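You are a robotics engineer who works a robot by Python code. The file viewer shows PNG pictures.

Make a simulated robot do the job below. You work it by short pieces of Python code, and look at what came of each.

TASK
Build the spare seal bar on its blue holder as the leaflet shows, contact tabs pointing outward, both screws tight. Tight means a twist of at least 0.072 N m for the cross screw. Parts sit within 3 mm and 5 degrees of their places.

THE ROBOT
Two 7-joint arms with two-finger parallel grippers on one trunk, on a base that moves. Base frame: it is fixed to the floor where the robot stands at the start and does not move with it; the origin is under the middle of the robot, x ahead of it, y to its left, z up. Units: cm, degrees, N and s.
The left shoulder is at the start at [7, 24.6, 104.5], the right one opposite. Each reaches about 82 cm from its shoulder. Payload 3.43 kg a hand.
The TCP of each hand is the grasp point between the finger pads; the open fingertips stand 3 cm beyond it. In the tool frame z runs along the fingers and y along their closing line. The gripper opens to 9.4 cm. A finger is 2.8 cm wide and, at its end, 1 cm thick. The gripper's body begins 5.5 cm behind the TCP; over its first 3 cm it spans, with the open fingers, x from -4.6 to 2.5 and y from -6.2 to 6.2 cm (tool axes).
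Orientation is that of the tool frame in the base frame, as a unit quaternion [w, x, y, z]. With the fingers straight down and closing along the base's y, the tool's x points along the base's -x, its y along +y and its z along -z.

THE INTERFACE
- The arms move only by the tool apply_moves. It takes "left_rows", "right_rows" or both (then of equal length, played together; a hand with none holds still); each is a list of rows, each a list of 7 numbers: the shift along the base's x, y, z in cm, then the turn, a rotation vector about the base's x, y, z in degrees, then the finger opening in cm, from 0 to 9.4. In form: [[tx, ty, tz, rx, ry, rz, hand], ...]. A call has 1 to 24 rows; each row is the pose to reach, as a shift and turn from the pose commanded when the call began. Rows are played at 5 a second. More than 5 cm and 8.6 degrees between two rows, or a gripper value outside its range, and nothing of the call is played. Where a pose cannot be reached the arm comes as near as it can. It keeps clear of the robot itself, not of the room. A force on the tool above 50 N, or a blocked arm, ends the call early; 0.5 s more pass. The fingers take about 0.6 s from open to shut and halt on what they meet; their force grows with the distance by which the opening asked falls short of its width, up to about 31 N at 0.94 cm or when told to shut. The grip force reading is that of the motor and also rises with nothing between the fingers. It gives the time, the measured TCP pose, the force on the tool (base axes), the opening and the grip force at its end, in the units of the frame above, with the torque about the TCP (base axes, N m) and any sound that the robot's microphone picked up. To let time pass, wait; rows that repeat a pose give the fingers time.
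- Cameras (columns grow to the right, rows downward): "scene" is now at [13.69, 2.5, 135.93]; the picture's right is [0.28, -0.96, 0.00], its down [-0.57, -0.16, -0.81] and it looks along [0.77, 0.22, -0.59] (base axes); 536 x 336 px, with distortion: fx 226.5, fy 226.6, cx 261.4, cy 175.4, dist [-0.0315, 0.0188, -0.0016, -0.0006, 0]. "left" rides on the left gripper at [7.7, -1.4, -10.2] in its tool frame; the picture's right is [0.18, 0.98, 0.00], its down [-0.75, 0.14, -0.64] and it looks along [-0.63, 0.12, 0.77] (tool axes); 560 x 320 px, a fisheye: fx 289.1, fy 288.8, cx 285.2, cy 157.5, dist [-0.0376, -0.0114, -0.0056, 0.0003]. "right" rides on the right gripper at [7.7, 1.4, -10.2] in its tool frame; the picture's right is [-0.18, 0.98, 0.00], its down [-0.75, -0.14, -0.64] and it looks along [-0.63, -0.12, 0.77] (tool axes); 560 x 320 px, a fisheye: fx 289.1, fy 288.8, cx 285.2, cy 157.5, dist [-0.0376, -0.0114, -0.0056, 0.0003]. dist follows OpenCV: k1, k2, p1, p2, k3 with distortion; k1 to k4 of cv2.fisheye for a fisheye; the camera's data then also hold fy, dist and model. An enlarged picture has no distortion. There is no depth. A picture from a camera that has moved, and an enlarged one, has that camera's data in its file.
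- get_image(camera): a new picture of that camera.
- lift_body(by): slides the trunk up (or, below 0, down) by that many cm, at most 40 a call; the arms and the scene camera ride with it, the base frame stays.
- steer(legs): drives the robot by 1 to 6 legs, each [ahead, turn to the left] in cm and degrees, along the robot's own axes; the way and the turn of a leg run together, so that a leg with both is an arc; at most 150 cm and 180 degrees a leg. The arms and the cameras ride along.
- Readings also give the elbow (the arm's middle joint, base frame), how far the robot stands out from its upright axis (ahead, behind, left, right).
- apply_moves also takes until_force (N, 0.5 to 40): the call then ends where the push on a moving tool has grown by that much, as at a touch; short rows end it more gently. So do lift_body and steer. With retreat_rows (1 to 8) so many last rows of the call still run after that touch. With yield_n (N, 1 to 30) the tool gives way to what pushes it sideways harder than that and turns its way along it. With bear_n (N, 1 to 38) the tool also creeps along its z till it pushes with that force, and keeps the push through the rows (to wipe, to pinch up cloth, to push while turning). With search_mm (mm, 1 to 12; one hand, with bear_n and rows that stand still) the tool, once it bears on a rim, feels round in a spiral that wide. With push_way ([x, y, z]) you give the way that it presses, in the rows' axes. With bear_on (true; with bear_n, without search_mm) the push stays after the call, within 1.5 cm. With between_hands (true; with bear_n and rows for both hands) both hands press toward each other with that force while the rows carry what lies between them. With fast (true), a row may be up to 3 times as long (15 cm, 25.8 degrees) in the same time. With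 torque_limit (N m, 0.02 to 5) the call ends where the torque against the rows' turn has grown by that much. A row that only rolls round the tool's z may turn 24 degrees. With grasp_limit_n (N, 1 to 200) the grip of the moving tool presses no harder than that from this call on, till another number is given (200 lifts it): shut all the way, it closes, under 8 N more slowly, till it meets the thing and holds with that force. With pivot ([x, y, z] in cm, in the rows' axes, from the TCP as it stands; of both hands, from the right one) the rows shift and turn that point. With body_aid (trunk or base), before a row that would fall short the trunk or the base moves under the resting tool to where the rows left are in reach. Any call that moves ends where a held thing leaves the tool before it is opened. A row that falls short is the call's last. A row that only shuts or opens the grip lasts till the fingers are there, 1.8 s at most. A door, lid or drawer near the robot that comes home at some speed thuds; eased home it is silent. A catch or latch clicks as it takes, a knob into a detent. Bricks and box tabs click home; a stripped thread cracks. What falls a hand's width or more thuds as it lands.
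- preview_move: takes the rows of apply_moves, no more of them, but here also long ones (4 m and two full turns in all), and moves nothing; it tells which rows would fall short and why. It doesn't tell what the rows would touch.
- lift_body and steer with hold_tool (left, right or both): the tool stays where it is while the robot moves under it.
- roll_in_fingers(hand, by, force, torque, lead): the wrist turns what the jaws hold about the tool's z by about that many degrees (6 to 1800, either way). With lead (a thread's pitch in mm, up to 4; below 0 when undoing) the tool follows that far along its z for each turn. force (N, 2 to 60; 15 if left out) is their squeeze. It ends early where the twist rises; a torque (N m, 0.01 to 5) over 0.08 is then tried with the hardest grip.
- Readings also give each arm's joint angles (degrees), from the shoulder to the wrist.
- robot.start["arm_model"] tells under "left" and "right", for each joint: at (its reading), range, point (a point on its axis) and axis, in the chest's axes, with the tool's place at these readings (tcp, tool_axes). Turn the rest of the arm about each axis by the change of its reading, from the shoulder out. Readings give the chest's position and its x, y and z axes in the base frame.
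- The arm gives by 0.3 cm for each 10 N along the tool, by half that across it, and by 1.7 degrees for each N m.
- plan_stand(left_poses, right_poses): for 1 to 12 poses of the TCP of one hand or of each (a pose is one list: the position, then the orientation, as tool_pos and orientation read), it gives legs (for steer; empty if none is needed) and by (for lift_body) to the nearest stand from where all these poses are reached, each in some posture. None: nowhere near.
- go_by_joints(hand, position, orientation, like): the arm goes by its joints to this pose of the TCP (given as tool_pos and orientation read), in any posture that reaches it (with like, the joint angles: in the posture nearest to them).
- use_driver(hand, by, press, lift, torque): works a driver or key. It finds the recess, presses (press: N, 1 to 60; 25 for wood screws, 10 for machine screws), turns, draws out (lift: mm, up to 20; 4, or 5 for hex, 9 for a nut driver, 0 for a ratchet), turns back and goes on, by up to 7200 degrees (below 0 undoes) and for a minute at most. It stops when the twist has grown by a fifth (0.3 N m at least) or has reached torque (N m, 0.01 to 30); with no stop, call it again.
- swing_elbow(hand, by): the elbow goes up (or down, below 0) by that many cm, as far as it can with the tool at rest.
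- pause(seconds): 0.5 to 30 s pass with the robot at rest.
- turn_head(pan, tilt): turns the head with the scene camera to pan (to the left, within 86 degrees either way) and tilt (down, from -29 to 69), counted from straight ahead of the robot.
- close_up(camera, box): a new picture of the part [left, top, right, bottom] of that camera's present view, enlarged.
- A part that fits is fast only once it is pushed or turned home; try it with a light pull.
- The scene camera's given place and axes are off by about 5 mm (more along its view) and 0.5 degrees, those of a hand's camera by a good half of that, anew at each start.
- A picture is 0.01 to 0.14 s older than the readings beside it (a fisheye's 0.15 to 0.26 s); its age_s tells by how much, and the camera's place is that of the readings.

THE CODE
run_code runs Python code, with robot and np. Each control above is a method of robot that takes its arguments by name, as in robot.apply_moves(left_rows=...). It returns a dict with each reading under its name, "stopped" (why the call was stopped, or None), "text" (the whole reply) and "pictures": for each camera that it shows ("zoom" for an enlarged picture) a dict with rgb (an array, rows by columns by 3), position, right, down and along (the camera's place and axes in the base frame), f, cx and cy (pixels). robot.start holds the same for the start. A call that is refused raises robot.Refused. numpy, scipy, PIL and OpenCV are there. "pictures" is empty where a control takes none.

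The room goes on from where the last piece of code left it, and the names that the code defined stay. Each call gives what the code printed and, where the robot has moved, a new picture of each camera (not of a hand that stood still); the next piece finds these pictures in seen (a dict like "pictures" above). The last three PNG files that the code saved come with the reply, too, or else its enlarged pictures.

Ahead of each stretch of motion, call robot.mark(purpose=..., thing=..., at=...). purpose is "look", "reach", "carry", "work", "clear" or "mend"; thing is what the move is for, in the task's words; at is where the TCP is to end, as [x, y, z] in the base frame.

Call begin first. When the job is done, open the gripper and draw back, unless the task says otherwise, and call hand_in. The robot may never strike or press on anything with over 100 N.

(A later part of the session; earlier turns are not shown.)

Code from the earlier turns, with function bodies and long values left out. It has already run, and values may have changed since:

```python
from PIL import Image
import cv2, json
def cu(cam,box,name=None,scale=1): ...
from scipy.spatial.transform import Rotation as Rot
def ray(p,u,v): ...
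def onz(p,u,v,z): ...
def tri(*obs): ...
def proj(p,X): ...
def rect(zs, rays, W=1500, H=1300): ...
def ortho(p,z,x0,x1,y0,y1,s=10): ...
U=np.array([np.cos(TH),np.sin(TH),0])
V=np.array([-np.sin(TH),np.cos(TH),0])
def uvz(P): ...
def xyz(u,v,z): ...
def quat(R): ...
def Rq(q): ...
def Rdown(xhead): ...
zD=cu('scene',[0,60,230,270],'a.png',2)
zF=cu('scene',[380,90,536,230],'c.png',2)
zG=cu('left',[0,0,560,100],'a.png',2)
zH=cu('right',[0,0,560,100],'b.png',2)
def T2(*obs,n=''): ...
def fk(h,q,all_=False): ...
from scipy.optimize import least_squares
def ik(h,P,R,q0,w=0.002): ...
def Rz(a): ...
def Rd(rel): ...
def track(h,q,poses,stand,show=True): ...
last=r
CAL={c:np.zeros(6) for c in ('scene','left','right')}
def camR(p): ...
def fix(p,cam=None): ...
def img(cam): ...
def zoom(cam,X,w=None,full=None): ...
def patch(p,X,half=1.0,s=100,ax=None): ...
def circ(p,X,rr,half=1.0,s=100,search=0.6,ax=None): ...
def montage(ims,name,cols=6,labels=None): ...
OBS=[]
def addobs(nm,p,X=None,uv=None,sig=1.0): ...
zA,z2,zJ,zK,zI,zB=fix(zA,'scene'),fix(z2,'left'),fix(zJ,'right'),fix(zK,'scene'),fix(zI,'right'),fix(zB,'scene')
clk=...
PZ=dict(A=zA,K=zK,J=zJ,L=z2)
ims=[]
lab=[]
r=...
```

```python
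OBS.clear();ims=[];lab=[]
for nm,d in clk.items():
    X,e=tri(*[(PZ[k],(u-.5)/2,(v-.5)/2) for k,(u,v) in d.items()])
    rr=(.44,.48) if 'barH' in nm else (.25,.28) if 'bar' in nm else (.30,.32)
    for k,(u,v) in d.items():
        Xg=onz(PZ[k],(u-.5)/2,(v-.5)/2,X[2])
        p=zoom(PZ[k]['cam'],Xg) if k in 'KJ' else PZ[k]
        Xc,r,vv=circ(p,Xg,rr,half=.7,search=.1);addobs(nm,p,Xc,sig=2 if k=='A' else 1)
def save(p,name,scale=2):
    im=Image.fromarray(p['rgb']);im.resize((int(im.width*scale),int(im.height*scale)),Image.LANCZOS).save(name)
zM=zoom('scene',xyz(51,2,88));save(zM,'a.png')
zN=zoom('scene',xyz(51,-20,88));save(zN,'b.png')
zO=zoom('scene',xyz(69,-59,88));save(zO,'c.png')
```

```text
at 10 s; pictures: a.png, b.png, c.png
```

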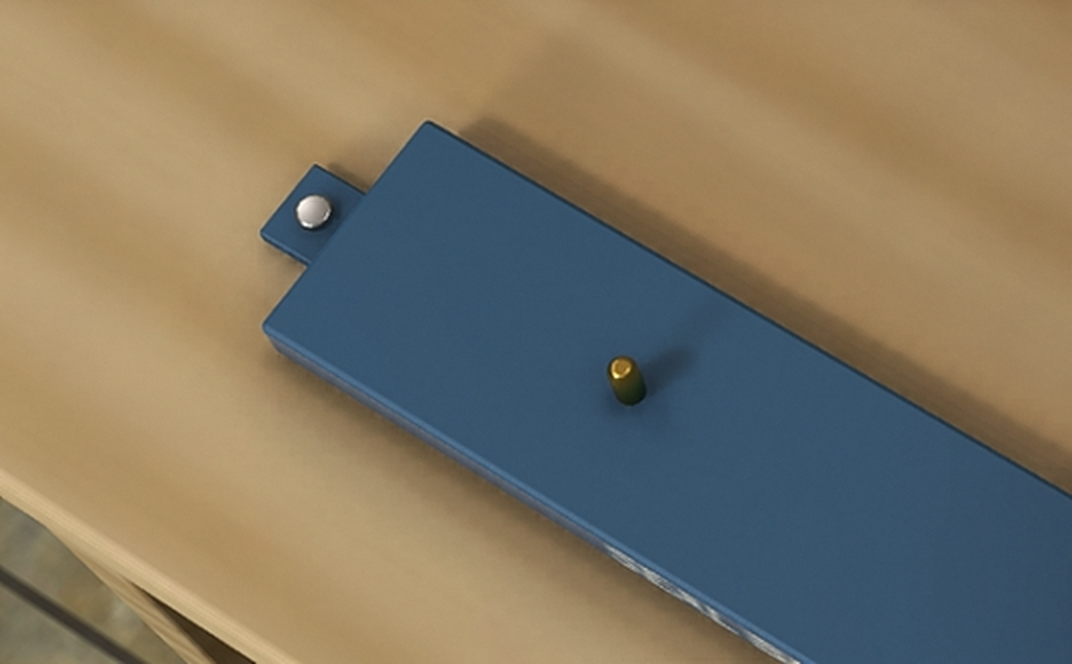

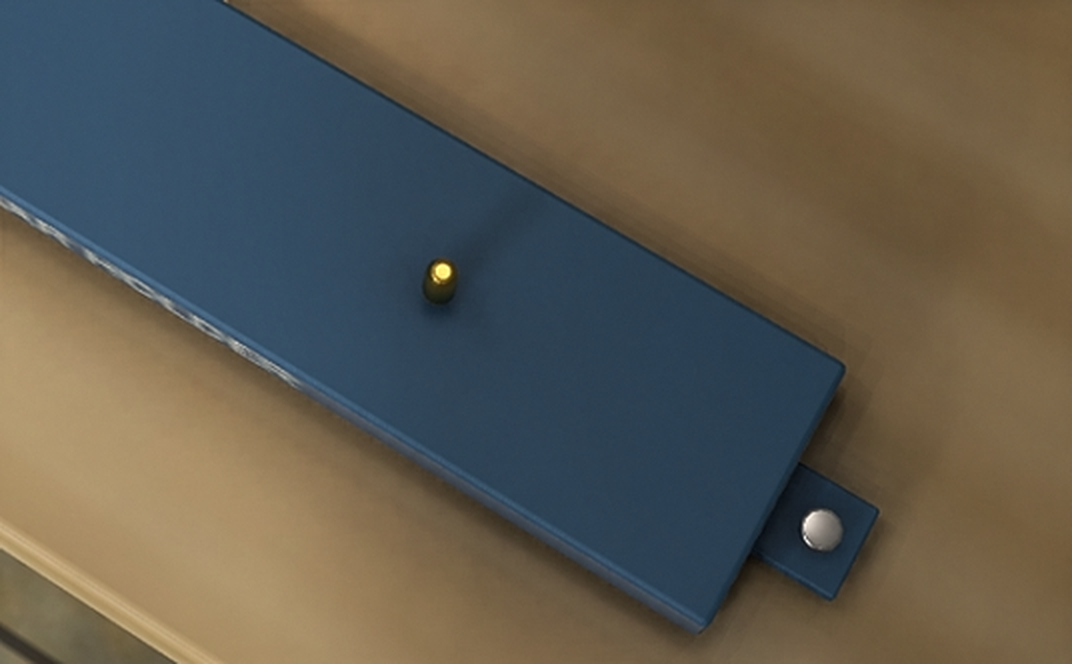

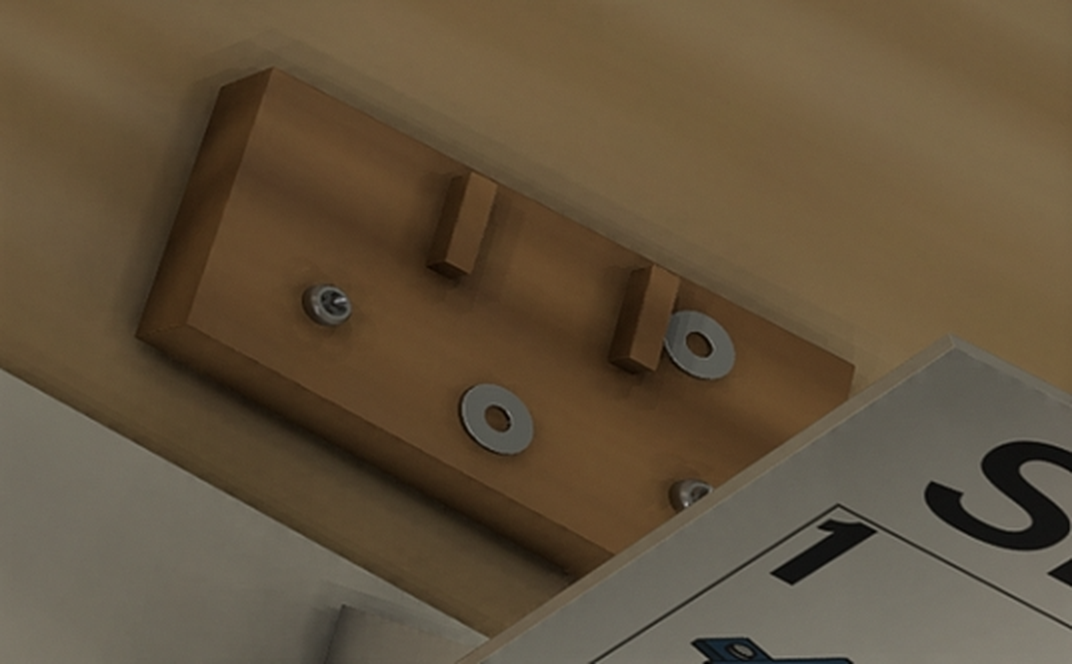

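```python
zG,zH,zD=fix(zG,'left'),fix(zH,'right'),fix(zD,'scene')
def ck(nm,p,u,v,sig=1,sc=2): addobs(nm,p,uv=((u+.5)/sc-.5,(v+.5)/sc-.5),sig=sig)
ck('hpL',zM,621,367);ck('hpL',zG,619.5,307,5);ck('hpL',zH,1106,184,5);ck('hpL',zD,611,605,2)
ck('hpR',zN,442,271);ck('hpR',zG,500,392,5);ck('hpR',zH,830,396,5);ck('hpR',zD,820,533,2)
ck('hsL',zM,313,211,1.5);ck('hsL',zG,706,245,5)
ck('hsR',zN,822,529,1.5);ck('hsR',zG,448,429,5);ck('hsR',zH,727,463,5);ck('hsR',zD,928,516,2)
ck('w1',zO,497,418);ck('w1',zB,574,356);ck('w1',zI,611,629)
ck('w2',zO,699,344);ck('w2',zB,588,237);ck('w2',zI,581,707)
ck('wbA',zO,272,68,2);ck('wbA',zB,207,309,2);ck('wbA',zI,768,782,2)
ck('wbB',zO,188,323,2);ck('wbB',zB,377,464,2);ck('wbB',zI,728,626,2)
ck('wbC',zO,854,365,2);ck('wbC',zB,657,186,2);ck('wbC',zI,536,725,2)
PT={};POSE={}
def ba(show=True,sp=0.07,sr=0.0015):
    names=sorted({o['n'] for o in OBS if sum(x['n']==o['n'] for x in OBS)>1});ob=[o for o in OBS if o['n'] in names]
    keys=sorted({(o['cam'],)+tuple(np.round(o['o'],2)) for o in ob});cams=['scene','left','right']
    ni=np.array([names.index(o['n']) for o in ob]);ki=np.array([keys.index((o['cam'],)+tuple(np.round(o['o'],2))) for o in ob]);ci=np.array([cams.index(o['cam']) for o in ob])
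    O=np.array([o['o'] for o in ob]);R=np.array([o['R'] for o in ob]);D=np.array([o['d'] for o in ob]);sg=np.array([o['sig'] for o in ob])*0.0006
    X0=[]
    for k,n in enumerate(names):
        A=np.zeros((3,3));b=np.zeros(3)
        for i in np.where(ni==k)[0]:
            d=R[i]@D[i];M=np.eye(3)-np.outer(d,d);A+=M;b+=M@O[i]
        X0.append(PT[n] if n in PT else np.linalg.solve(A+1e-9*np.eye(3),b))
    pr=np.array([[.006]*3+[.35,.35,.6],[.0035]*3+[.2,.2,.3],[.0035]*3+[.2,.2,.3]])
    nk=len(keys)
    def f(x):
        C=x[:18].reshape(3,6);E=x[18:18+6*nk].reshape(nk,6);X=x[18+6*nk:].reshape(-1,3)
        d=Rot.from_rotvec(C[ci,:3]+E[ki,:3]).apply(D);d=np.einsum('nij,nj->ni',R,d)
        o=O+np.einsum('nij,nj->ni',R,C[ci,3:]+E[ki,3:]);w=X[ni]-o;L=np.linalg.norm(w,axis=1);w/=L[:,None]
        return np.r_[((w-d)/np.hypot(sg,0.008/L)[:,None]).ravel(),(C/pr).ravel(),(E/np.array([sr]*3+[sp]*3)).ravel()]
    s=least_squares(f,np.r_[np.array([CAL[c] for c in cams]).ravel(),np.zeros(6*nk),np.array(X0).ravel()],loss='soft_l1',f_scale=2,x_scale='jac',max_nfev=40)
    x=s.x
    for i,c in enumerate(cams): CAL[c]=x[6*i:6*i+6].copy()
    for k,n in enumerate(names): PT[n]=x[18+6*nk+3*k:21+6*nk+3*k].copy()
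    for i,k in enumerate(keys): POSE[k]=x[18+6*i:24+6*i].copy()
    res=np.linalg.norm(s.fun[:3*len(ob)].reshape(-1,3),axis=1)
    cov=np.linalg.inv(s.jac.T@s.jac);sd=np.sqrt(np.diag(cov))
    for i,c in enumerate(cams): print(c,np.degrees(CAL[c][:3]),CAL[c][3:],'+-',np.degrees(sd[6*i:6*i+3]),sd[6*i+3:6*i+6])
    print('rms',np.sqrt((res**2).mean()),[(ob[i]['n'],ob[i]['cam'],round(res[i],1)) for i in np.argsort(-res)[:4]])
    if show:
        for k,n in enumerate(names):
            if show is True or n in show: print(n,uvz(PT[n]),'+-',sd[18+6*nk+3*k:21+6*nk+3*k])
ba()
zJ,zK,zI=fix(zJ),fix(zK),fix(zI)
for z in (85.6,86.0):
    print('wall',uvz(onz(zJ,0,838/2,z)),uvz(onz(zJ,1120/2,1022/2,z)),uvz(onz(zK,150/2,0,z)),uvz(onz(zK,1070/2,397/2,z)))
print('block2',uvz(onz(zI,258/2,815/2,86.6)))
```

```text
scene [0.104 0.008 0.698] [ 0.099  0.015 -0.152] +- [0.161 0.148 0.155] [0.178 0.213 0.245]
left [ 0.083  0.117 -0.021] [ 0.062 -0.129  0.098] +- [0.159 0.167 0.163] [0.154 0.165 0.195]
right [-0.114 -0.111 -0.16 ] [ 0.03   0.122 -0.127] +- [0.157 0.156 0.153] [0.165 0.157 0.204]
rms 0.3757672380200173 [('hpR', 'right', np.float64(0.9)), ('hpR', 'left', np.float64(0.9)), ('hpR', 'scene', np.float64(0.9)), ('hsR', 'left', np.float64(0.8))]
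barHL [ 99.515 -36.939  90.276] +- [0.524 0.211 0.418]
barHR [ 96.938 -53.733  90.262] +- [0.617 0.196 0.427]
barL [100.443 -30.507  90.314] +- [0.571 0.3   0.484]
barR [ 95.922 -60.137  90.284] +- [0.656 0.21  0.433]
grL [ 90.576 -28.929  88.073] +- [0.401 0.18  0.374]
grL2 [ 90.27 -30.9   88.08] +- [0.409 0.176 0.375]
grR [ 85.992 -58.584  88.082] +- [0.563 0.21  0.423]
grR2 [ 86.302 -56.61   88.085] +- [0.551 0.202 0.42 ]
hpL [51.277 -0.441 89.284] +- [0.141 0.149 0.337]
hpR [ 51.036 -17.327  89.164] +- [0.171 0.126 0.329]
hsL [51.524  9.913 86.486] +- [0.197 0.414 0.82 ]
hsR [ 50.891 -27.543  86.636] +- [0.21  0.147 0.346]
ribL [ 85.816 -27.971  88.089] +- [0.369 0.164 0.367]
ribL2 [ 85.564 -29.95   88.019] +- [0.377 0.161 0.367]
ribR [ 81.255 -57.597  88.075] +- [0.521 0.212 0.412]
ribR2 [ 81.565 -55.641  88.054] +- [0.51  0.203 0.409]
tab1a [ 83.159 -22.643  86.056] +- [0.353 0.176 0.4  ]
tab1b [ 85.134 -22.979  86.024] +- [0.369 0.184 0.405]
w1 [ 66.225 -58.376  88.102] +- [0.432 0.246 0.389]
w2 [ 70.16  -61.828  88.131] +- [0.477 0.255 0.398]
wbA [ 71.761 -52.115  87.891] +- [0.436 0.207 0.404]
wbB [ 64.817 -51.942  87.95 ] +- [0.397 0.221 0.397]
wbC [ 71.598 -65.091  87.93 ] +- [0.526 0.28  0.432]
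wall [104.122 -77.691  85.6  ] [104.503 -24.889  85.6  ] [105.418 -19.504  85.6  ] [104.386 -71.923  85.6  ]
wall [103.833 -77.248  86.   ] [104.212 -24.841  86.   ] [104.981 -19.519  86.   ] [103.956 -71.613  86.   ]
block2 [ 80.446 -87.531  86.6  ]
at 10 s; pictures: none, as the robot has not moved
```

```python
def onplane(p,u,v,P0,n):
    o,d=ray(p,u,v);return o+d*((np.array(P0)-o)@n)/(d@n)
zF=fix(zF,'scene');T0=np.array(robot.start['right_tool_pos'])
for nm,u,v,dx in [('housL',172,290,-3),('housR',535,272,-3),('housLtop',185,178,0),('railL',163,355,-2.5),('railR',503,385,-2.5),('ringL',250,150,0),('ringR',519,160,0),('camL',288,345,-9),('camR',433,290,-9),('tipL',110,522,-1.2),('tipLo',84,522,-1.2),('tipR',380,572,-1.2),('tipRo',410,575,-1.2),('carrL',118,285,-1.2),('carrR',528,370,-1.2)]:
    print(nm,onplane(zF,u/2,v/2,T0+[dx,0,0],np.array([1.,0,0]))-T0)
p=img('scene')
zP=fix(cu('scene',[290,0,450,90],'a.png',2),'scene')
zQ=fix(cu('right',[100,0,500,320],'b.png',2),'right')
```

```text
housL [-3.     5.244  8.597]
housR [-3.    -4.016 10.539]
housLtop [ 0.     5.24  11.046]
railL [-2.5    4.889  5.898]
railR [-2.5   -4.883  6.449]
ringL [ 0.     3.59  12.165]
ringR [ 0.    -3.653 12.605]
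camL [-9.     3.258 10.654]
camR [-9.     0.642 12.638]
tipL [-1.2    4.87  -2.706]
tipLo [-1.2    5.801 -2.928]
tipR [-1.2   -4.717 -2.915]
tipRo [-1.2   -5.684 -2.816]
carrL [-1.2    6.625  7.577]
carrR [-1.2   -5.97   6.336]
at 10 s; pictures: a.png, b.png
```

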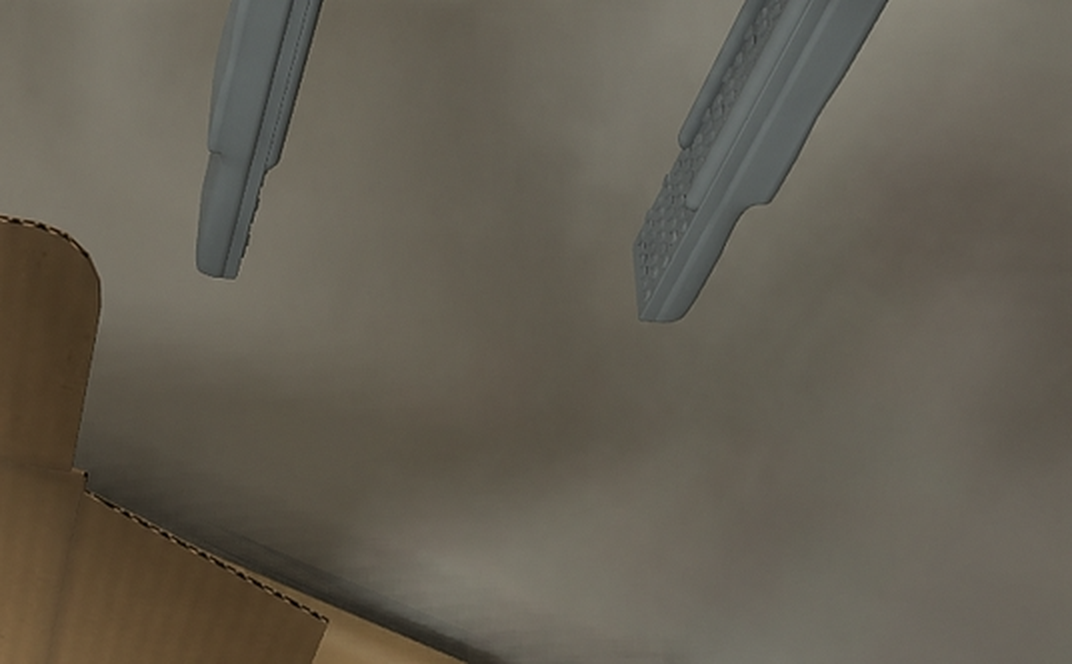

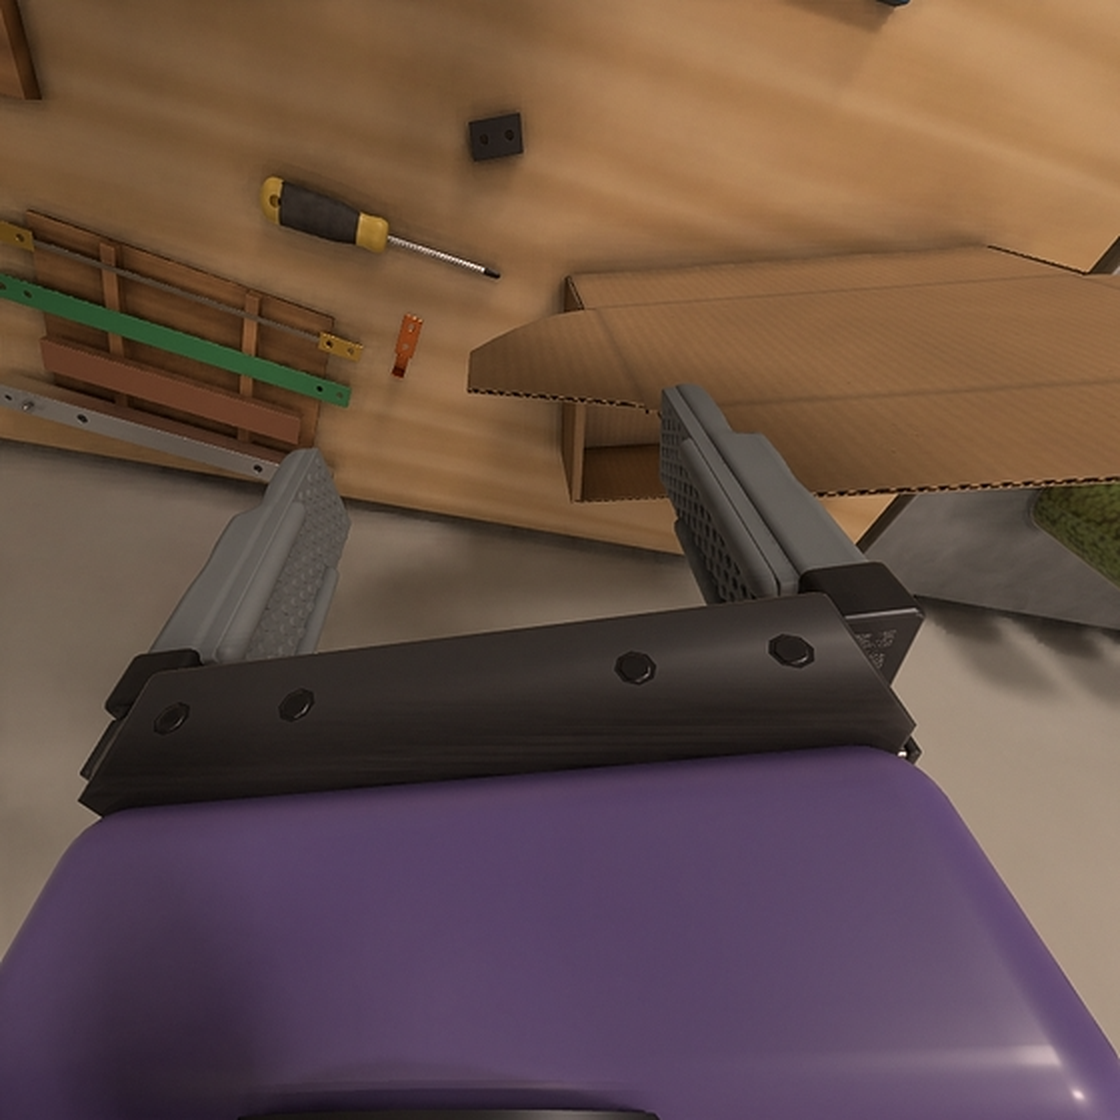

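```python
from scipy.spatial.transform import Slerp
from scipy.ndimage import gaussian_filter1d
def meas(h,r=None):
    r=r or last;return np.array(r[h+'_tool_pos'],float),Rq(r[h+'_orientation'])
CMD={h:list(meas(h))+[9.4] for h in ('left','right')}
def dense(h,wps,v,w,rnd):
    P,R,g=CMD[h];Ps=[P[None]];Qs=[Rot.from_matrix(R).as_quat()[None]];Gs=[[g]]
    for wp in wps:
        P1=np.array(wp[0],float);R1=wp[1] if len(wp)>1 and wp[1] is not None else R;g1=wp[2] if len(wp)>2 and wp[2] is not None else g
        vv=wp[3] if len(wp)>3 else v
        rv=Rot.from_matrix(R1@R.T).as_rotvec()
        L=max(np.linalg.norm(P1-P)/vv,np.degrees(np.linalg.norm(rv))/w,0.05);n=max(2,int(np.ceil(L*20)));t=np.arange(1,n+1)/n
        Ps.append(P+t[:,None]*(P1-P));Qs.append((Rot.from_rotvec(t[:,None]*rv)*Rot.from_matrix(R)).as_quat());Gs.append(g+t*(g1-g));P,R,g=P1,R1,g1
    Q=np.concatenate(Qs)
    for i in range(1,len(Q)):
        if Q[i]@Q[i-1]<0: Q[i]*=-1
    return np.c_[np.concatenate(Ps),Q,np.concatenate(Gs)]
def plan(moves,v=4.0,w=7.5,rnd=0.6,nmin=1):
    D={h:dense(h,wps,v,w,rnd) for h,wps in moves.items()};N=max(max(len(d) for d in D.values()),nmin*20);out={}
    pad=int(rnd*20*1.6)
    for h,d in D.items():
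        t=np.linspace(0,len(d)-1,N);d=np.stack([np.interp(t,np.arange(len(d)),c) for c in d.T],1)
        e=np.r_[np.repeat(d[:1],pad,0),d,np.repeat(d[-1:],pad,0)]
        if rnd>0: e=gaussian_filter1d(e,rnd*20/1.6,axis=0,mode='nearest',truncate=2.5)
        n=int(np.ceil((len(e)-1)/20));idx=np.round(np.arange(1,n+1)*(len(e)-1)/n).astype(int);e=e[idx];e[-1]=d[-1];out[h]=e
    return out
def torows(h,e):
    P,R,g=CMD[h]
    return [[float(x) for x in np.r_[a[:3]-P,np.degrees((Rot.from_quat(a[3:7])*Rot.from_matrix(R).inv()).as_rotvec()),np.clip(a[7],0,9.4)]] for a in e]
def status(r,hs=('right',)):
    for h in hs:
        P,R=meas(h,r);e=np.degrees(Rot.from_matrix(R@CMD[h][1].T).as_rotvec())
        print('t%.1f'%r['time'],h,'uvz',uvz(P),'err',uvz(P-CMD[h][0]),'rot',uvz(e),'F',uvz(r[h+'_contact_force']).round(1),'gap',r[h+'_finger_gap'],'gf',r[h+'_finger_force'],'q',np.round(r[h+'_joint angles']),'elb',uvz(r[h+'_elbow']).round(0),'chz',r['chest position'][2])
    if r['stopped']: print('STOPPED:',r['stopped'])
    known=('time','left_','right_','trunk','robot x','stands','chest','head pan')
    ex=[l for l in r['text'].split('\n') if l.strip() and not l.startswith(known)]
    if ex: print(' | '.join(ex))
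def go(moves,v=4.0,w=7.5,rnd=0.6,nmin=1,preview=False,quiet=False,**kw):
    global last
    pl=plan(moves,v,w,rnd,nmin);n=len(next(iter(pl.values())))
    if preview:
        idx=np.unique(np.round(np.linspace(0,n-1,min(n,24))).astype(int))
        print(n,'rows:',robot.preview_move(**{h+'_rows':torows(h,e[idx]) for h,e in pl.items()})['text']);return
    for a in range(0,n,24):
        r=robot.apply_moves(**{h+'_rows':torows(h,e[a:a+24]) for h,e in pl.items()},**kw);last=r
        for h,e in pl.items():
            z=e[a:a+24][-1];CMD[h]=[z[:3].copy(),Rot.from_quat(z[3:7]).as_matrix(),float(z[7])]
        if r['stopped']: break
    if not quiet or r['stopped']: status(r,list(pl))
    if r['stopped'] or 'bear_n' in kw:
        for h in pl: CMD[h][0]=meas(h)[0]
    return r
def grip(h,g,n=1,**kw):
    global last
    last=robot.apply_moves(**{h+'_rows':[[0,0,0,0,0,0,g]]*n},**kw);CMD[h][2]=g;status(last,[h]);return last
def heading(d): d=uvz(d);return np.degrees(np.arctan2(d[1],d[0]))
barC=(PT['barL']+PT['barR'])/2;hb=heading(PT['barL']-PT['barR']);print(uvz(barC),hb)
pre=barC+[0,0,11]-1.5*U
mv={'right':[(xyz(88,-38,116),Rd(125),7),(pre,Rd(hb),4.2)]}
go(mv,preview=True)
```

```text
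[ 98.183 -45.322  90.299] 81.32420268783149
18 rows: every row is in reach
at 10 s; pictures: scene
```

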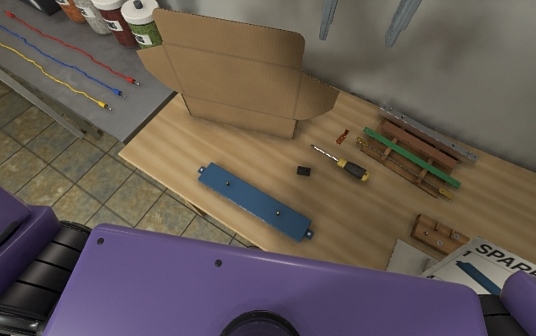

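```python
robot.mark(purpose='reach',thing='seal bar on the rack',at=list(pre))
r=go(mv)
zR=fix(cu('right',[120,0,460,320],'a.png',2),'right')
```

```text
t14.0 right uvz [ 96.739 -45.314 101.32 ] err [0.056 0.008 0.021] rot [-0.147  0.068 -0.078] F [ 0.3 -0.4  0.7] gap 4.22 gf 0.1 q [116.  46.  39.  65.  97.  84. -78.] elb [ 67. -58. 130.] chz 122.51
right joints allow a turn about the tool's z of: [250.0, -90.0]
at 14 s; pictures: scene, right, a.png
```

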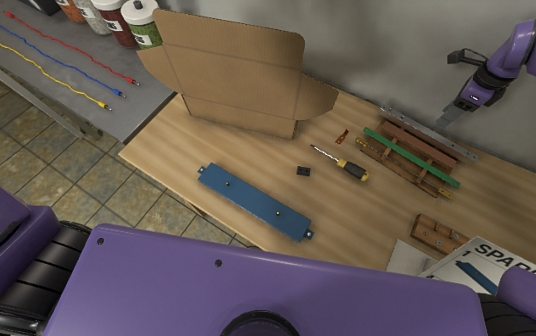

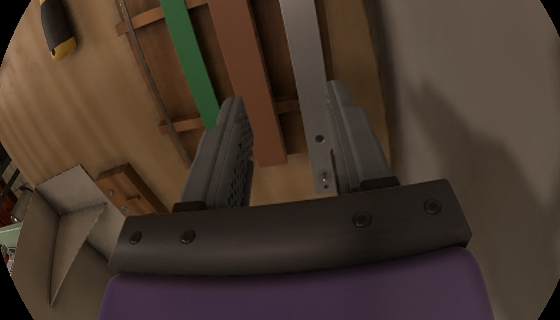

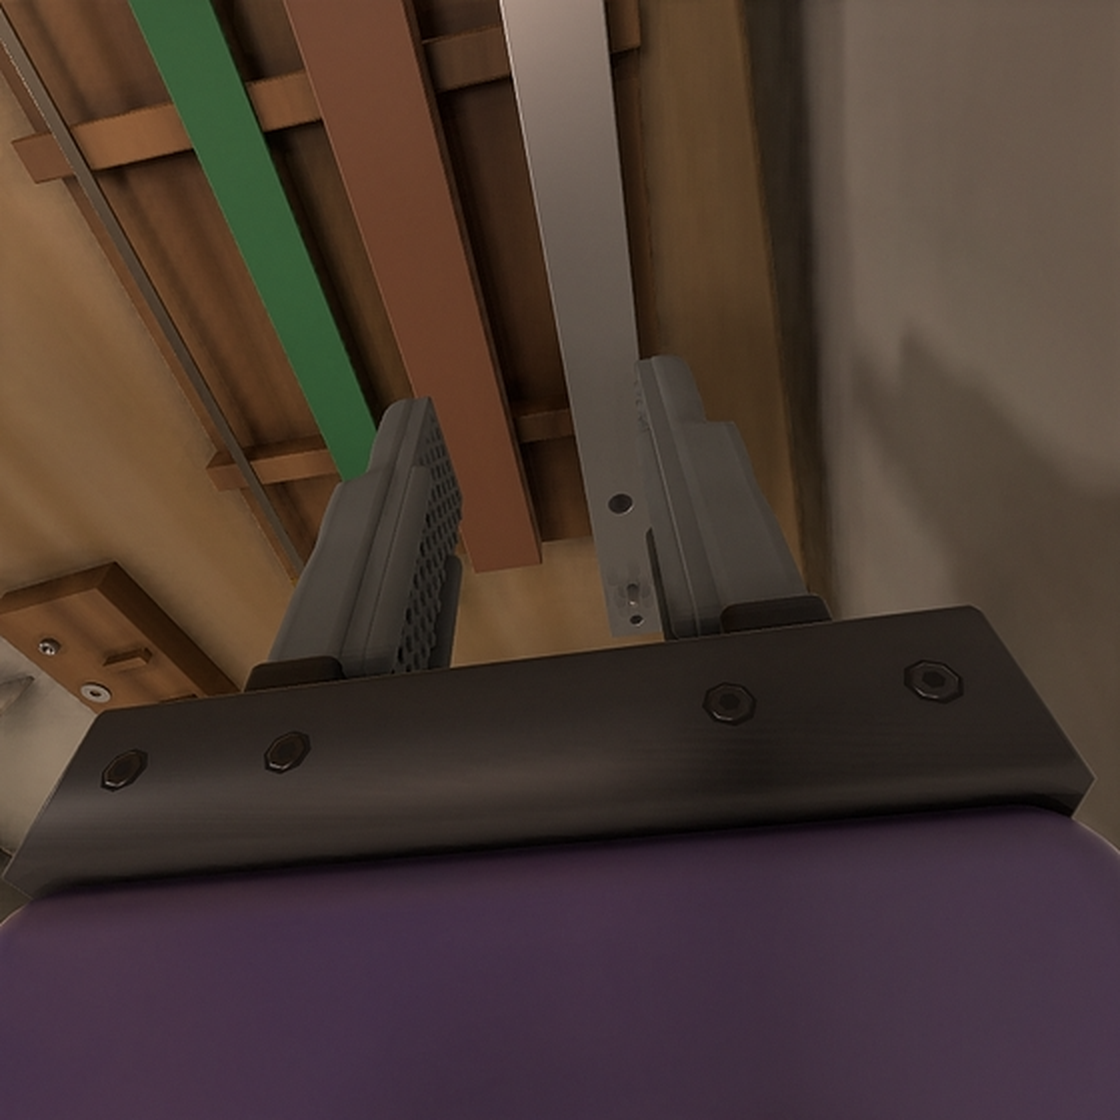

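```python
def seeholes(cam,items,name=None,search=.4,add=True,sig=1):
    full=img(cam);ims=[];lab=[];out={}
    for nm,rr,*X in items:
        X=X[0] if X else PT[nm]
        p=zoom(cam,X,full=full);Xc,r,vv=circ(p,X,rr,half=max(.8,rr[1]+search+.1),search=search);out[nm]=(p,Xc)
        if add: addobs(nm,p,Xc,sig=sig)
        ims.append(vv);lab.append('%s %.2f'%(nm,r));print(nm,cam,uvz(Xc),'d',uvz(Xc-X),'r',r)
    if name: montage(ims,name,6,lab)
    return out
o=seeholes('right',[('barHR',(.44,.48)),('barR',(.25,.28)),('w1',(.7,.8))],'a.png')
ck('wbA',zR,113,562,2);ck('wbB',zR,-1,613,8) if False else None
ba(['barL','barR','barHL','barHR','hpL','hpR','w1','grL','grR'])
def gridview(p,X,half,s,name,ax=None,step=1.0):
    im,P=patch(p,X,half,s,ax);im=np.clip(im.astype(float)*min(2.5,230/max(1,np.percentile(im,99))),0,255).astype(np.uint8);n=im.shape[0];c=(n-1)/2
    for k in np.arange(-int(half/step),int(half/step)+1):
        for j in np.arange(-int(half/step),int(half/step)+1):
            cv2.drawMarker(im,(int(round(c+k*step*s)),int(round(c+j*step*s))),(0,255,255) if (k or j) else (255,0,0),cv2.MARKER_CROSS,7 if (k and j) else 11,1)
    if name: Image.fromarray(im).save(name)
    return im
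zR=fix(zR);P,R=meas('right')
barC=(PT['barL']+PT['barR'])/2;hb=heading(PT['barL']-PT['barR']);Rb=Rd(hb);print(uvz(barC),hb)
gridview(zR,barC,10,50,'b.png',ax=(Rb[:,1],-Rb[:,0]))
def totool(X,h): P,R=meas(h);return (np.array(X)-P)@R
for u,v in [(430,398),(462,502),(637,359),(387,405),(693,368)]:
    print(totool(onplane(zR,u/2,v/2,P+3*R[:,2],R[:,2]),'right'))
zS=zoom('scene',P+R[:,2]*2);save(zS,'c.png')
```

```text
barHR right [ 97.013 -53.938  90.262] d [ 0.075 -0.205  0.   ] r 0.46
barR right [ 96.017 -60.352  90.284] d [ 0.095 -0.215  0.   ] r 0.28
w1 right [ 66.33  -58.501  88.102] d [ 0.105 -0.125  0.   ] r 0.75
scene [0.181 0.061 0.661] [ 0.106  0.104 -0.205] +- [0.146 0.128 0.136] [0.161 0.201 0.208]
left [ 0.033  0.102 -0.014] [ 0.053 -0.095  0.11 ] +- [0.153 0.152 0.157] [0.148 0.158 0.184]
right [-0.128 -0.226 -0.25 ] [ 0.057  0.162 -0.051] +- [0.124 0.124 0.125] [0.113 0.138 0.174]
rms 1.9355468119612667 [('wbA', 'right', np.float64(15.3)), ('wbA', 'right', np.float64(4.8)), ('wbA', 'scene', np.float64(3.9)), ('wbA', 'scene', np.float64(2.2))]
barHL [ 99.632 -37.054  90.309] +- [0.192 0.119 0.27 ]
barHR [ 96.98  -53.841  90.41 ] +- [0.127 0.107 0.229]
barL [100.647 -30.622  90.277] +- [0.345 0.235 0.377]
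barR [ 95.991 -60.248  90.386] +- [0.141 0.12  0.225]
grL [ 90.711 -29.04   88.052] +- [0.139 0.101 0.232]
grR [ 86.105 -58.744  88.101] +- [0.174 0.113 0.252]
hpL [51.343 -0.473 89.134] +- [0.122 0.128 0.237]
hpR [ 51.096 -17.409  89.047] +- [0.118 0.1   0.229]
w1 [ 66.299 -58.545  88.122] +- [0.113 0.107 0.206]
[ 98.319 -45.435  90.332] 81.06996118214704
[ 1.107 -2.196  3.   ]
[-1.703 -2.225  3.   ]
[1.179 2.26  3.   ]
[ 1.117 -3.161  3.   ]
[0.765 3.386 3.   ]
at 14 s; pictures: a.png, b.png, c.png
```

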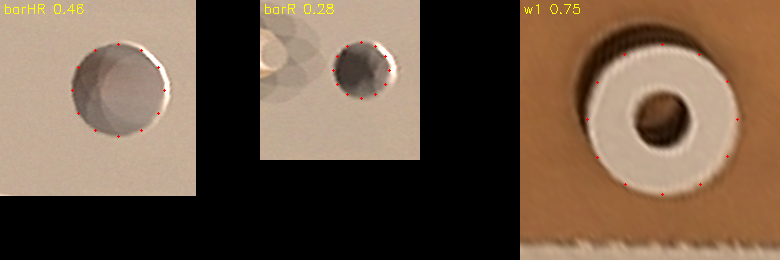

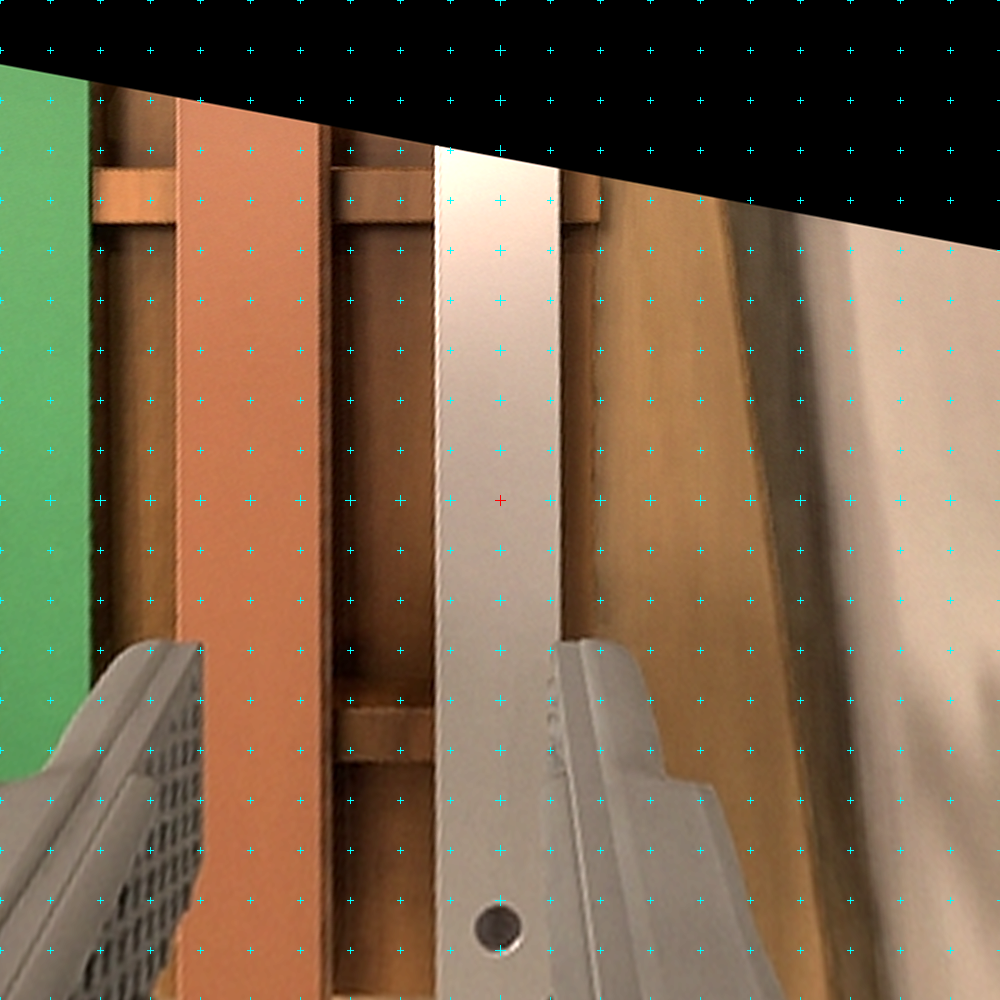

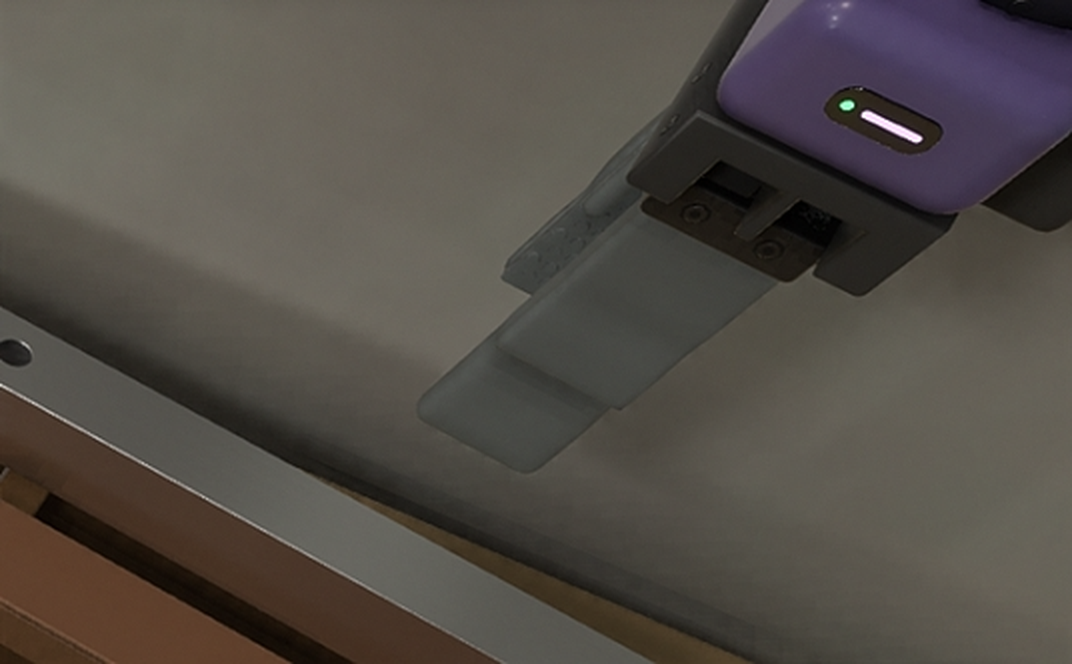

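```python
OBS.pop()
ba(['barL','barR','barHL','barHR','hpL','hpR','w1','grL','grR'])
zR,zS=fix(zR),fix(zS)
X,e=tri((zR,637/2,359/2),(zS,503/2,278/2));print(totool(X,'right'),e)
for u,v in [(418,410),(527,472),(497,346),(622,408)]:
    print(totool(onplane(zS,u/2,v/2,P-3.15*R[:,1],R[:,1]),'right'))
zT=zoom('right',P+R@np.array([0,-2.4,2.5]));save(zT,'a.png')
zU=zoom('right',P+R@np.array([0,2.4,2.5]));save(zU,'b.png')
```

```text
scene [0.13  0.069 0.731] [ 0.085  0.056 -0.196] +- [0.144 0.127 0.135] [0.16  0.2   0.207]
left [0.06  0.08  0.006] [ 0.044 -0.112  0.096] +- [0.154 0.151 0.157] [0.147 0.16  0.183]
right [-0.151 -0.185 -0.168] [ 0.014  0.097 -0.134] +- [0.124 0.121 0.12 ] [0.111 0.134 0.174]
rms 0.36606274954283663 [('hpR', 'right', np.float64(0.9)), ('hsR', 'left', np.float64(0.9)), ('hpR', 'scene', np.float64(0.8)), ('hpR', 'left', np.float64(0.8))]
barHL [ 99.567 -37.066  90.265] +- [0.192 0.118 0.269]
barHR [ 96.971 -53.885  90.263] +- [0.126 0.107 0.226]
barL [100.516 -30.629  90.294] +- [0.344 0.234 0.376]
barR [ 95.969 -60.315  90.264] +- [0.14  0.119 0.223]
grL [ 90.622 -29.037  88.053] +- [0.138 0.1   0.232]
grR [ 86.013 -58.735  88.063] +- [0.173 0.112 0.25 ]
hpL [51.302 -0.47  89.228] +- [0.121 0.127 0.236]
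hpR [ 51.042 -17.377  89.121] +- [0.117 0.1   0.229]
w1 [ 66.213 -58.496  88.076] +- [0.112 0.107 0.204]
[1.226 2.26  3.008] [0.033, 0.033]
[ 1.301 -3.15   2.728]
[-1.362 -3.15   2.828]
[ 1.199 -3.15   0.332]
[-1.59 -3.15  0.27]
at 14 s; pictures: a.png, b.png
```

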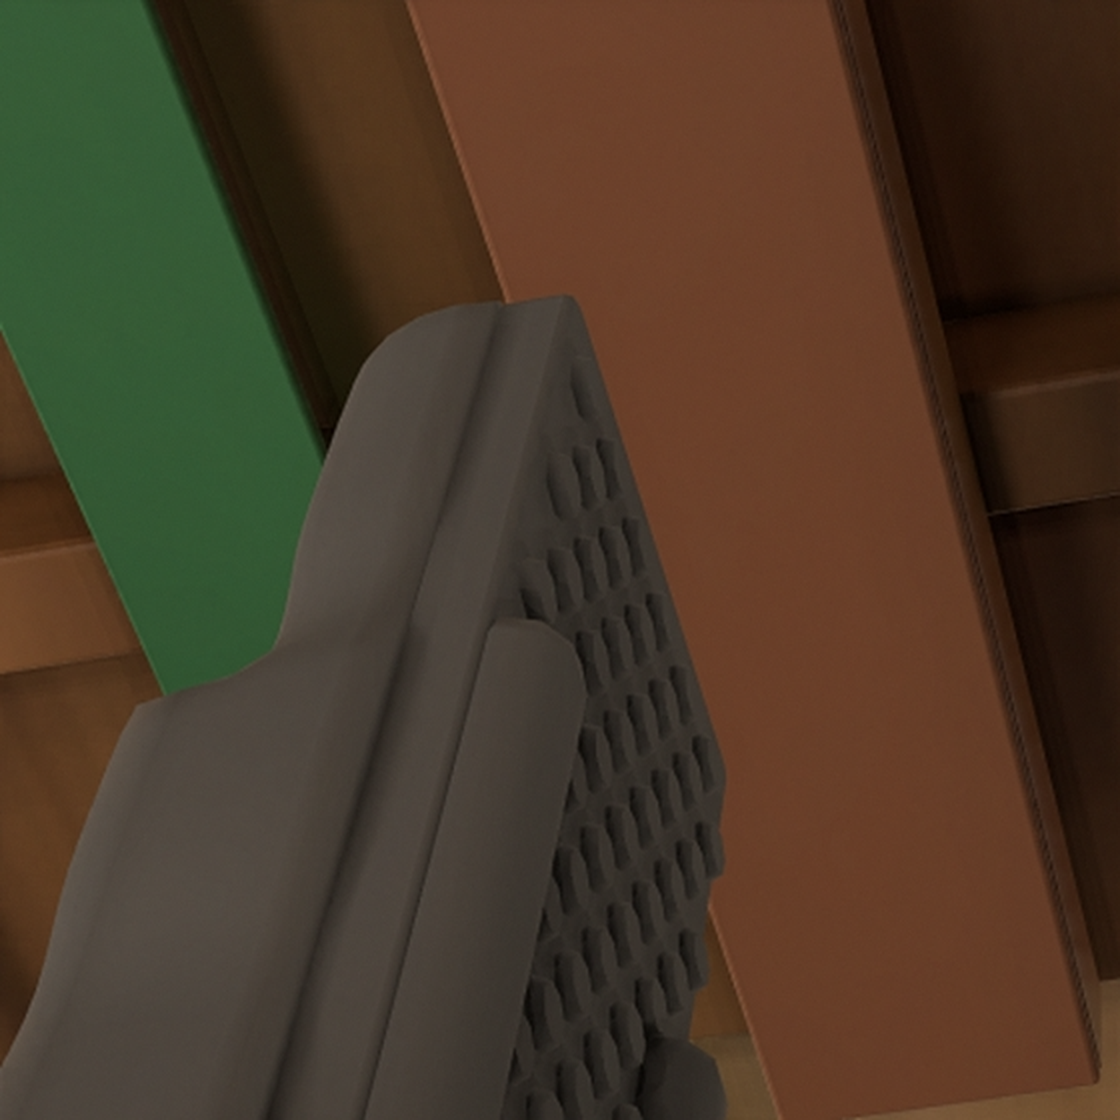

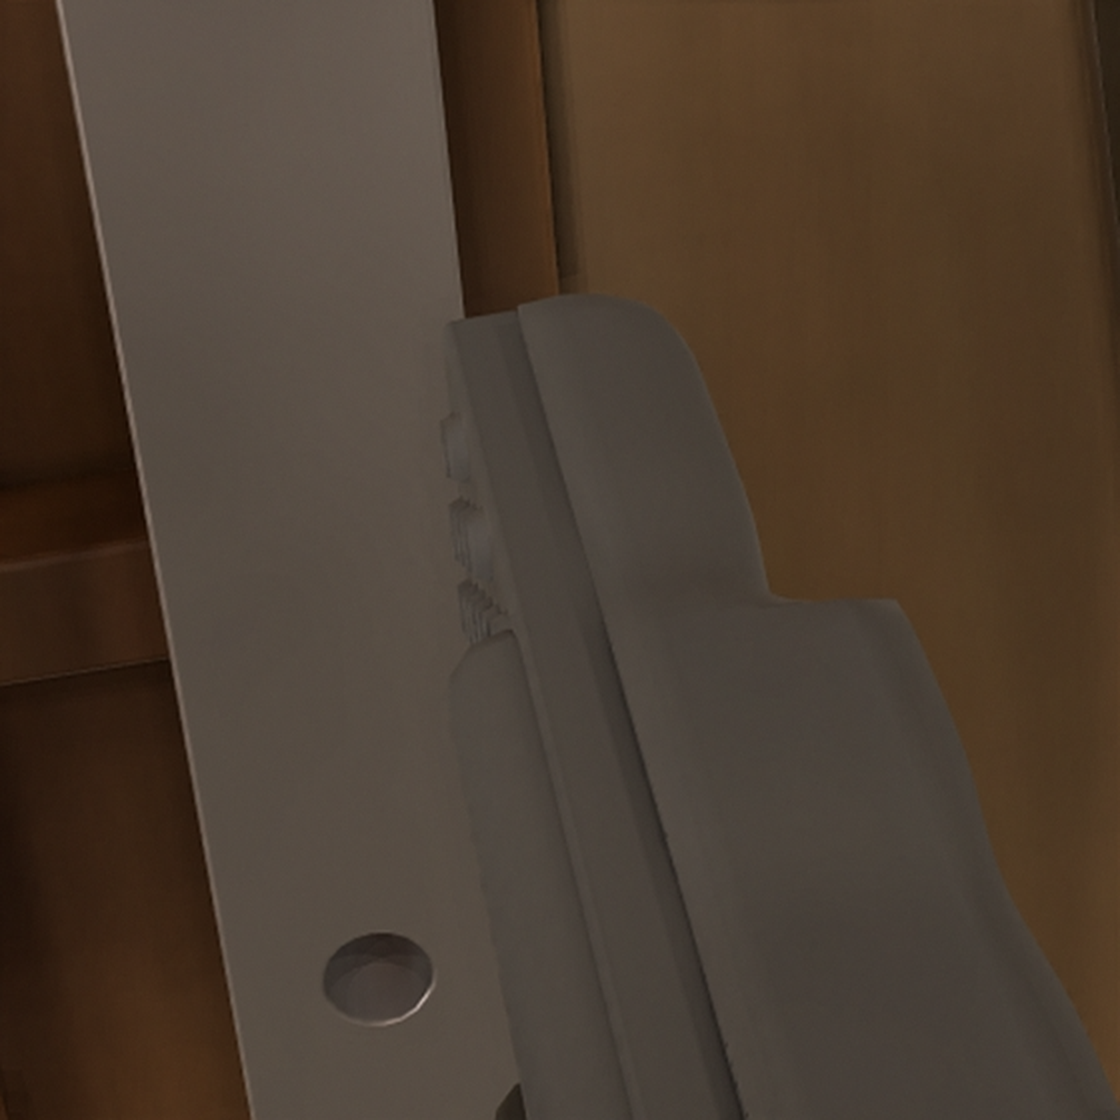

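```python
barC=(PT['barHL']+PT['barHR'])/2;hb=81.22;Rb=Rd(hb)
G=barC+[0,0,3-1.7]
robot.mark(purpose='reach',thing='seal bar on the rack',at=list(G))
r=go({'right':[(G+[0,0,5],Rb,3.5,2.5),(G,Rb,3.5,1.5)]})
r=grip('right',0)
Pg,Rg=meas('right')
zV=fix(cu('right',[170,0,430,230],'a.png',2),'right')
```

```text
t15.9 right uvz [ 98.266 -45.345  91.75 ] err [-0.003  0.131  0.186] rot [-0.04   0.107  0.026] F [ 0.3 -0.3  1.1] gap 3.5 gf 0.2 q [ 99.  41.  43.  53. 102.  75. -80.] elb [ 69. -55. 124.] chz 122.51
right joints allow a turn about the tool's z of: [260.0, -90.0]
t16.5 right uvz [ 98.251 -45.332  91.75 ] err [-0.018  0.144  0.186] rot [ 0.175  0.187 -0.13 ] F [-0.4 -0.5  0.7] gap 2.48 gf 31.2 q [ 99.  41.  43.  53. 102.  75. -80.] elb [ 69. -55. 124.] chz 122.51
right joints allow a turn about the tool's z of: [260.0, -90.0]
at 17 s; pictures: scene, right, a.png
```

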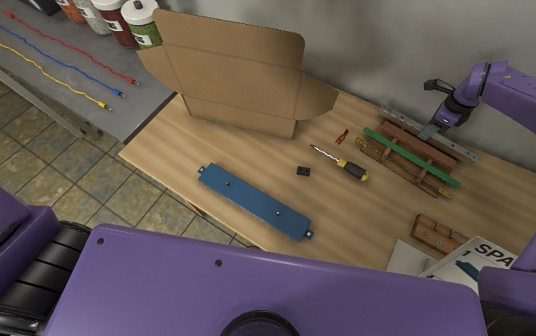

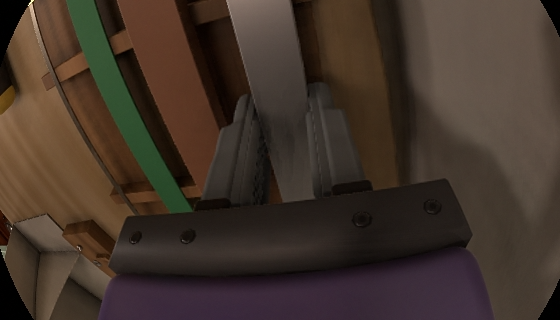

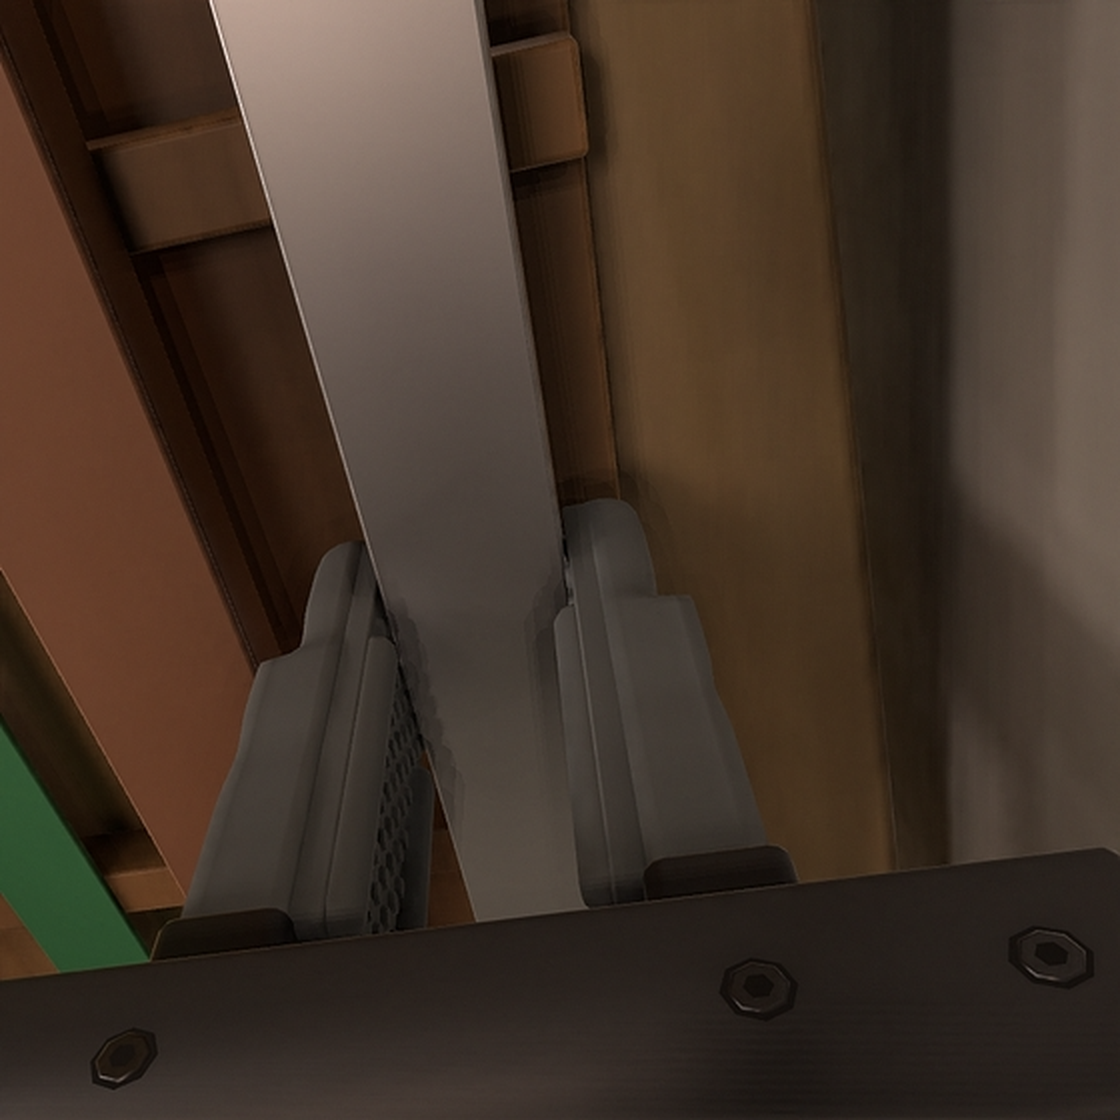

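```python
def Rt(rel,tilt):   # fingers lean toward -x_tool by tilt
    R=Rd(rel);return R@Rot.from_euler('y',-tilt,degrees=True).as_matrix()
CAMT={'left':np.array([7.7,-1.4,-10.2]),'right':np.array([7.7,1.4,-10.2])}
RL=Rt(103,30);PL=xyz(44,31,106)-RL@CAMT['left'];print(uvz(RL[:,2]),uvz(PL))
hC=(PT['hpL']+PT['hpR'])/2;hh=heading(PT['hpL']-PT['hpR']);print(uvz(hC),hh)
hov=np.r_[hC[:2],96.3]
mv={'right':[(G+[0,0,5.5],Rb,None,2.0),(xyz(72,-38,99.5),Rd(84)),(xyz(61,-26,99),Rd(87)),(hov,Rd(hh))],
    'left':[(xyz(50,21,128),Rt(165,8)),(PL,RL)]}
go(mv,preview=True)
```

```text
[ 0.112 -0.487 -0.866] [ 48.011  19.848 101.017]
[51.172 -8.923 89.174] 89.11886672197043
21 rows: every row is in reach
at 17 s; pictures: scene
```

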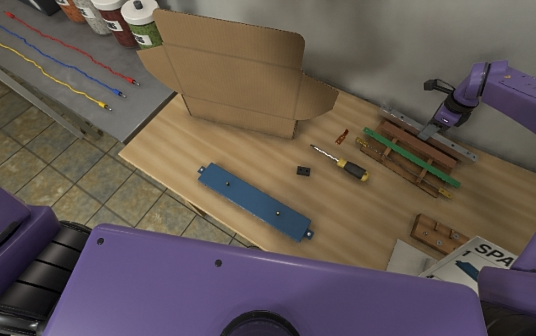

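```python
robot.mark(purpose='carry',thing='seal bar to the blue holder',at=list(hov))
r=go(mv)
zW=zoom('left',xyz(51,-2,91),w=130);save(zW,'a.png')
zX=zoom('scene',xyz(51,-9,92),w=190);save(zX,'b.png')
```

```text
t21.4 right uvz [51.206 -8.776 96.34 ] err [0.034 0.148 0.04 ] rot [-0.047  0.104 -0.03 ] F [ 0.3  0.1 -4.9] gap 2.48 gf 30.6 q [110.   1.  66. 111.  82.  72.  16.] elb [ 66. -35. 131.] chz 122.23
t21.4 left uvz [ 48.021  19.886 101.06 ] err [0.01  0.038 0.043] rot [ 0.009 -0.347 -0.341] F [0.6 0.1 0.1] gap 9.38 gf 0.1 q [140.  98.  36. 115. -38. -98. -51.] elb [ 13.  26. 119.] chz 122.23
left joints allow a turn about the tool's z of: [130.0, -220.0] | right joints allow a turn about the tool's z of: [160.0, -180.0]
at 21 s; pictures: scene, right, left, a.png, b.png
```

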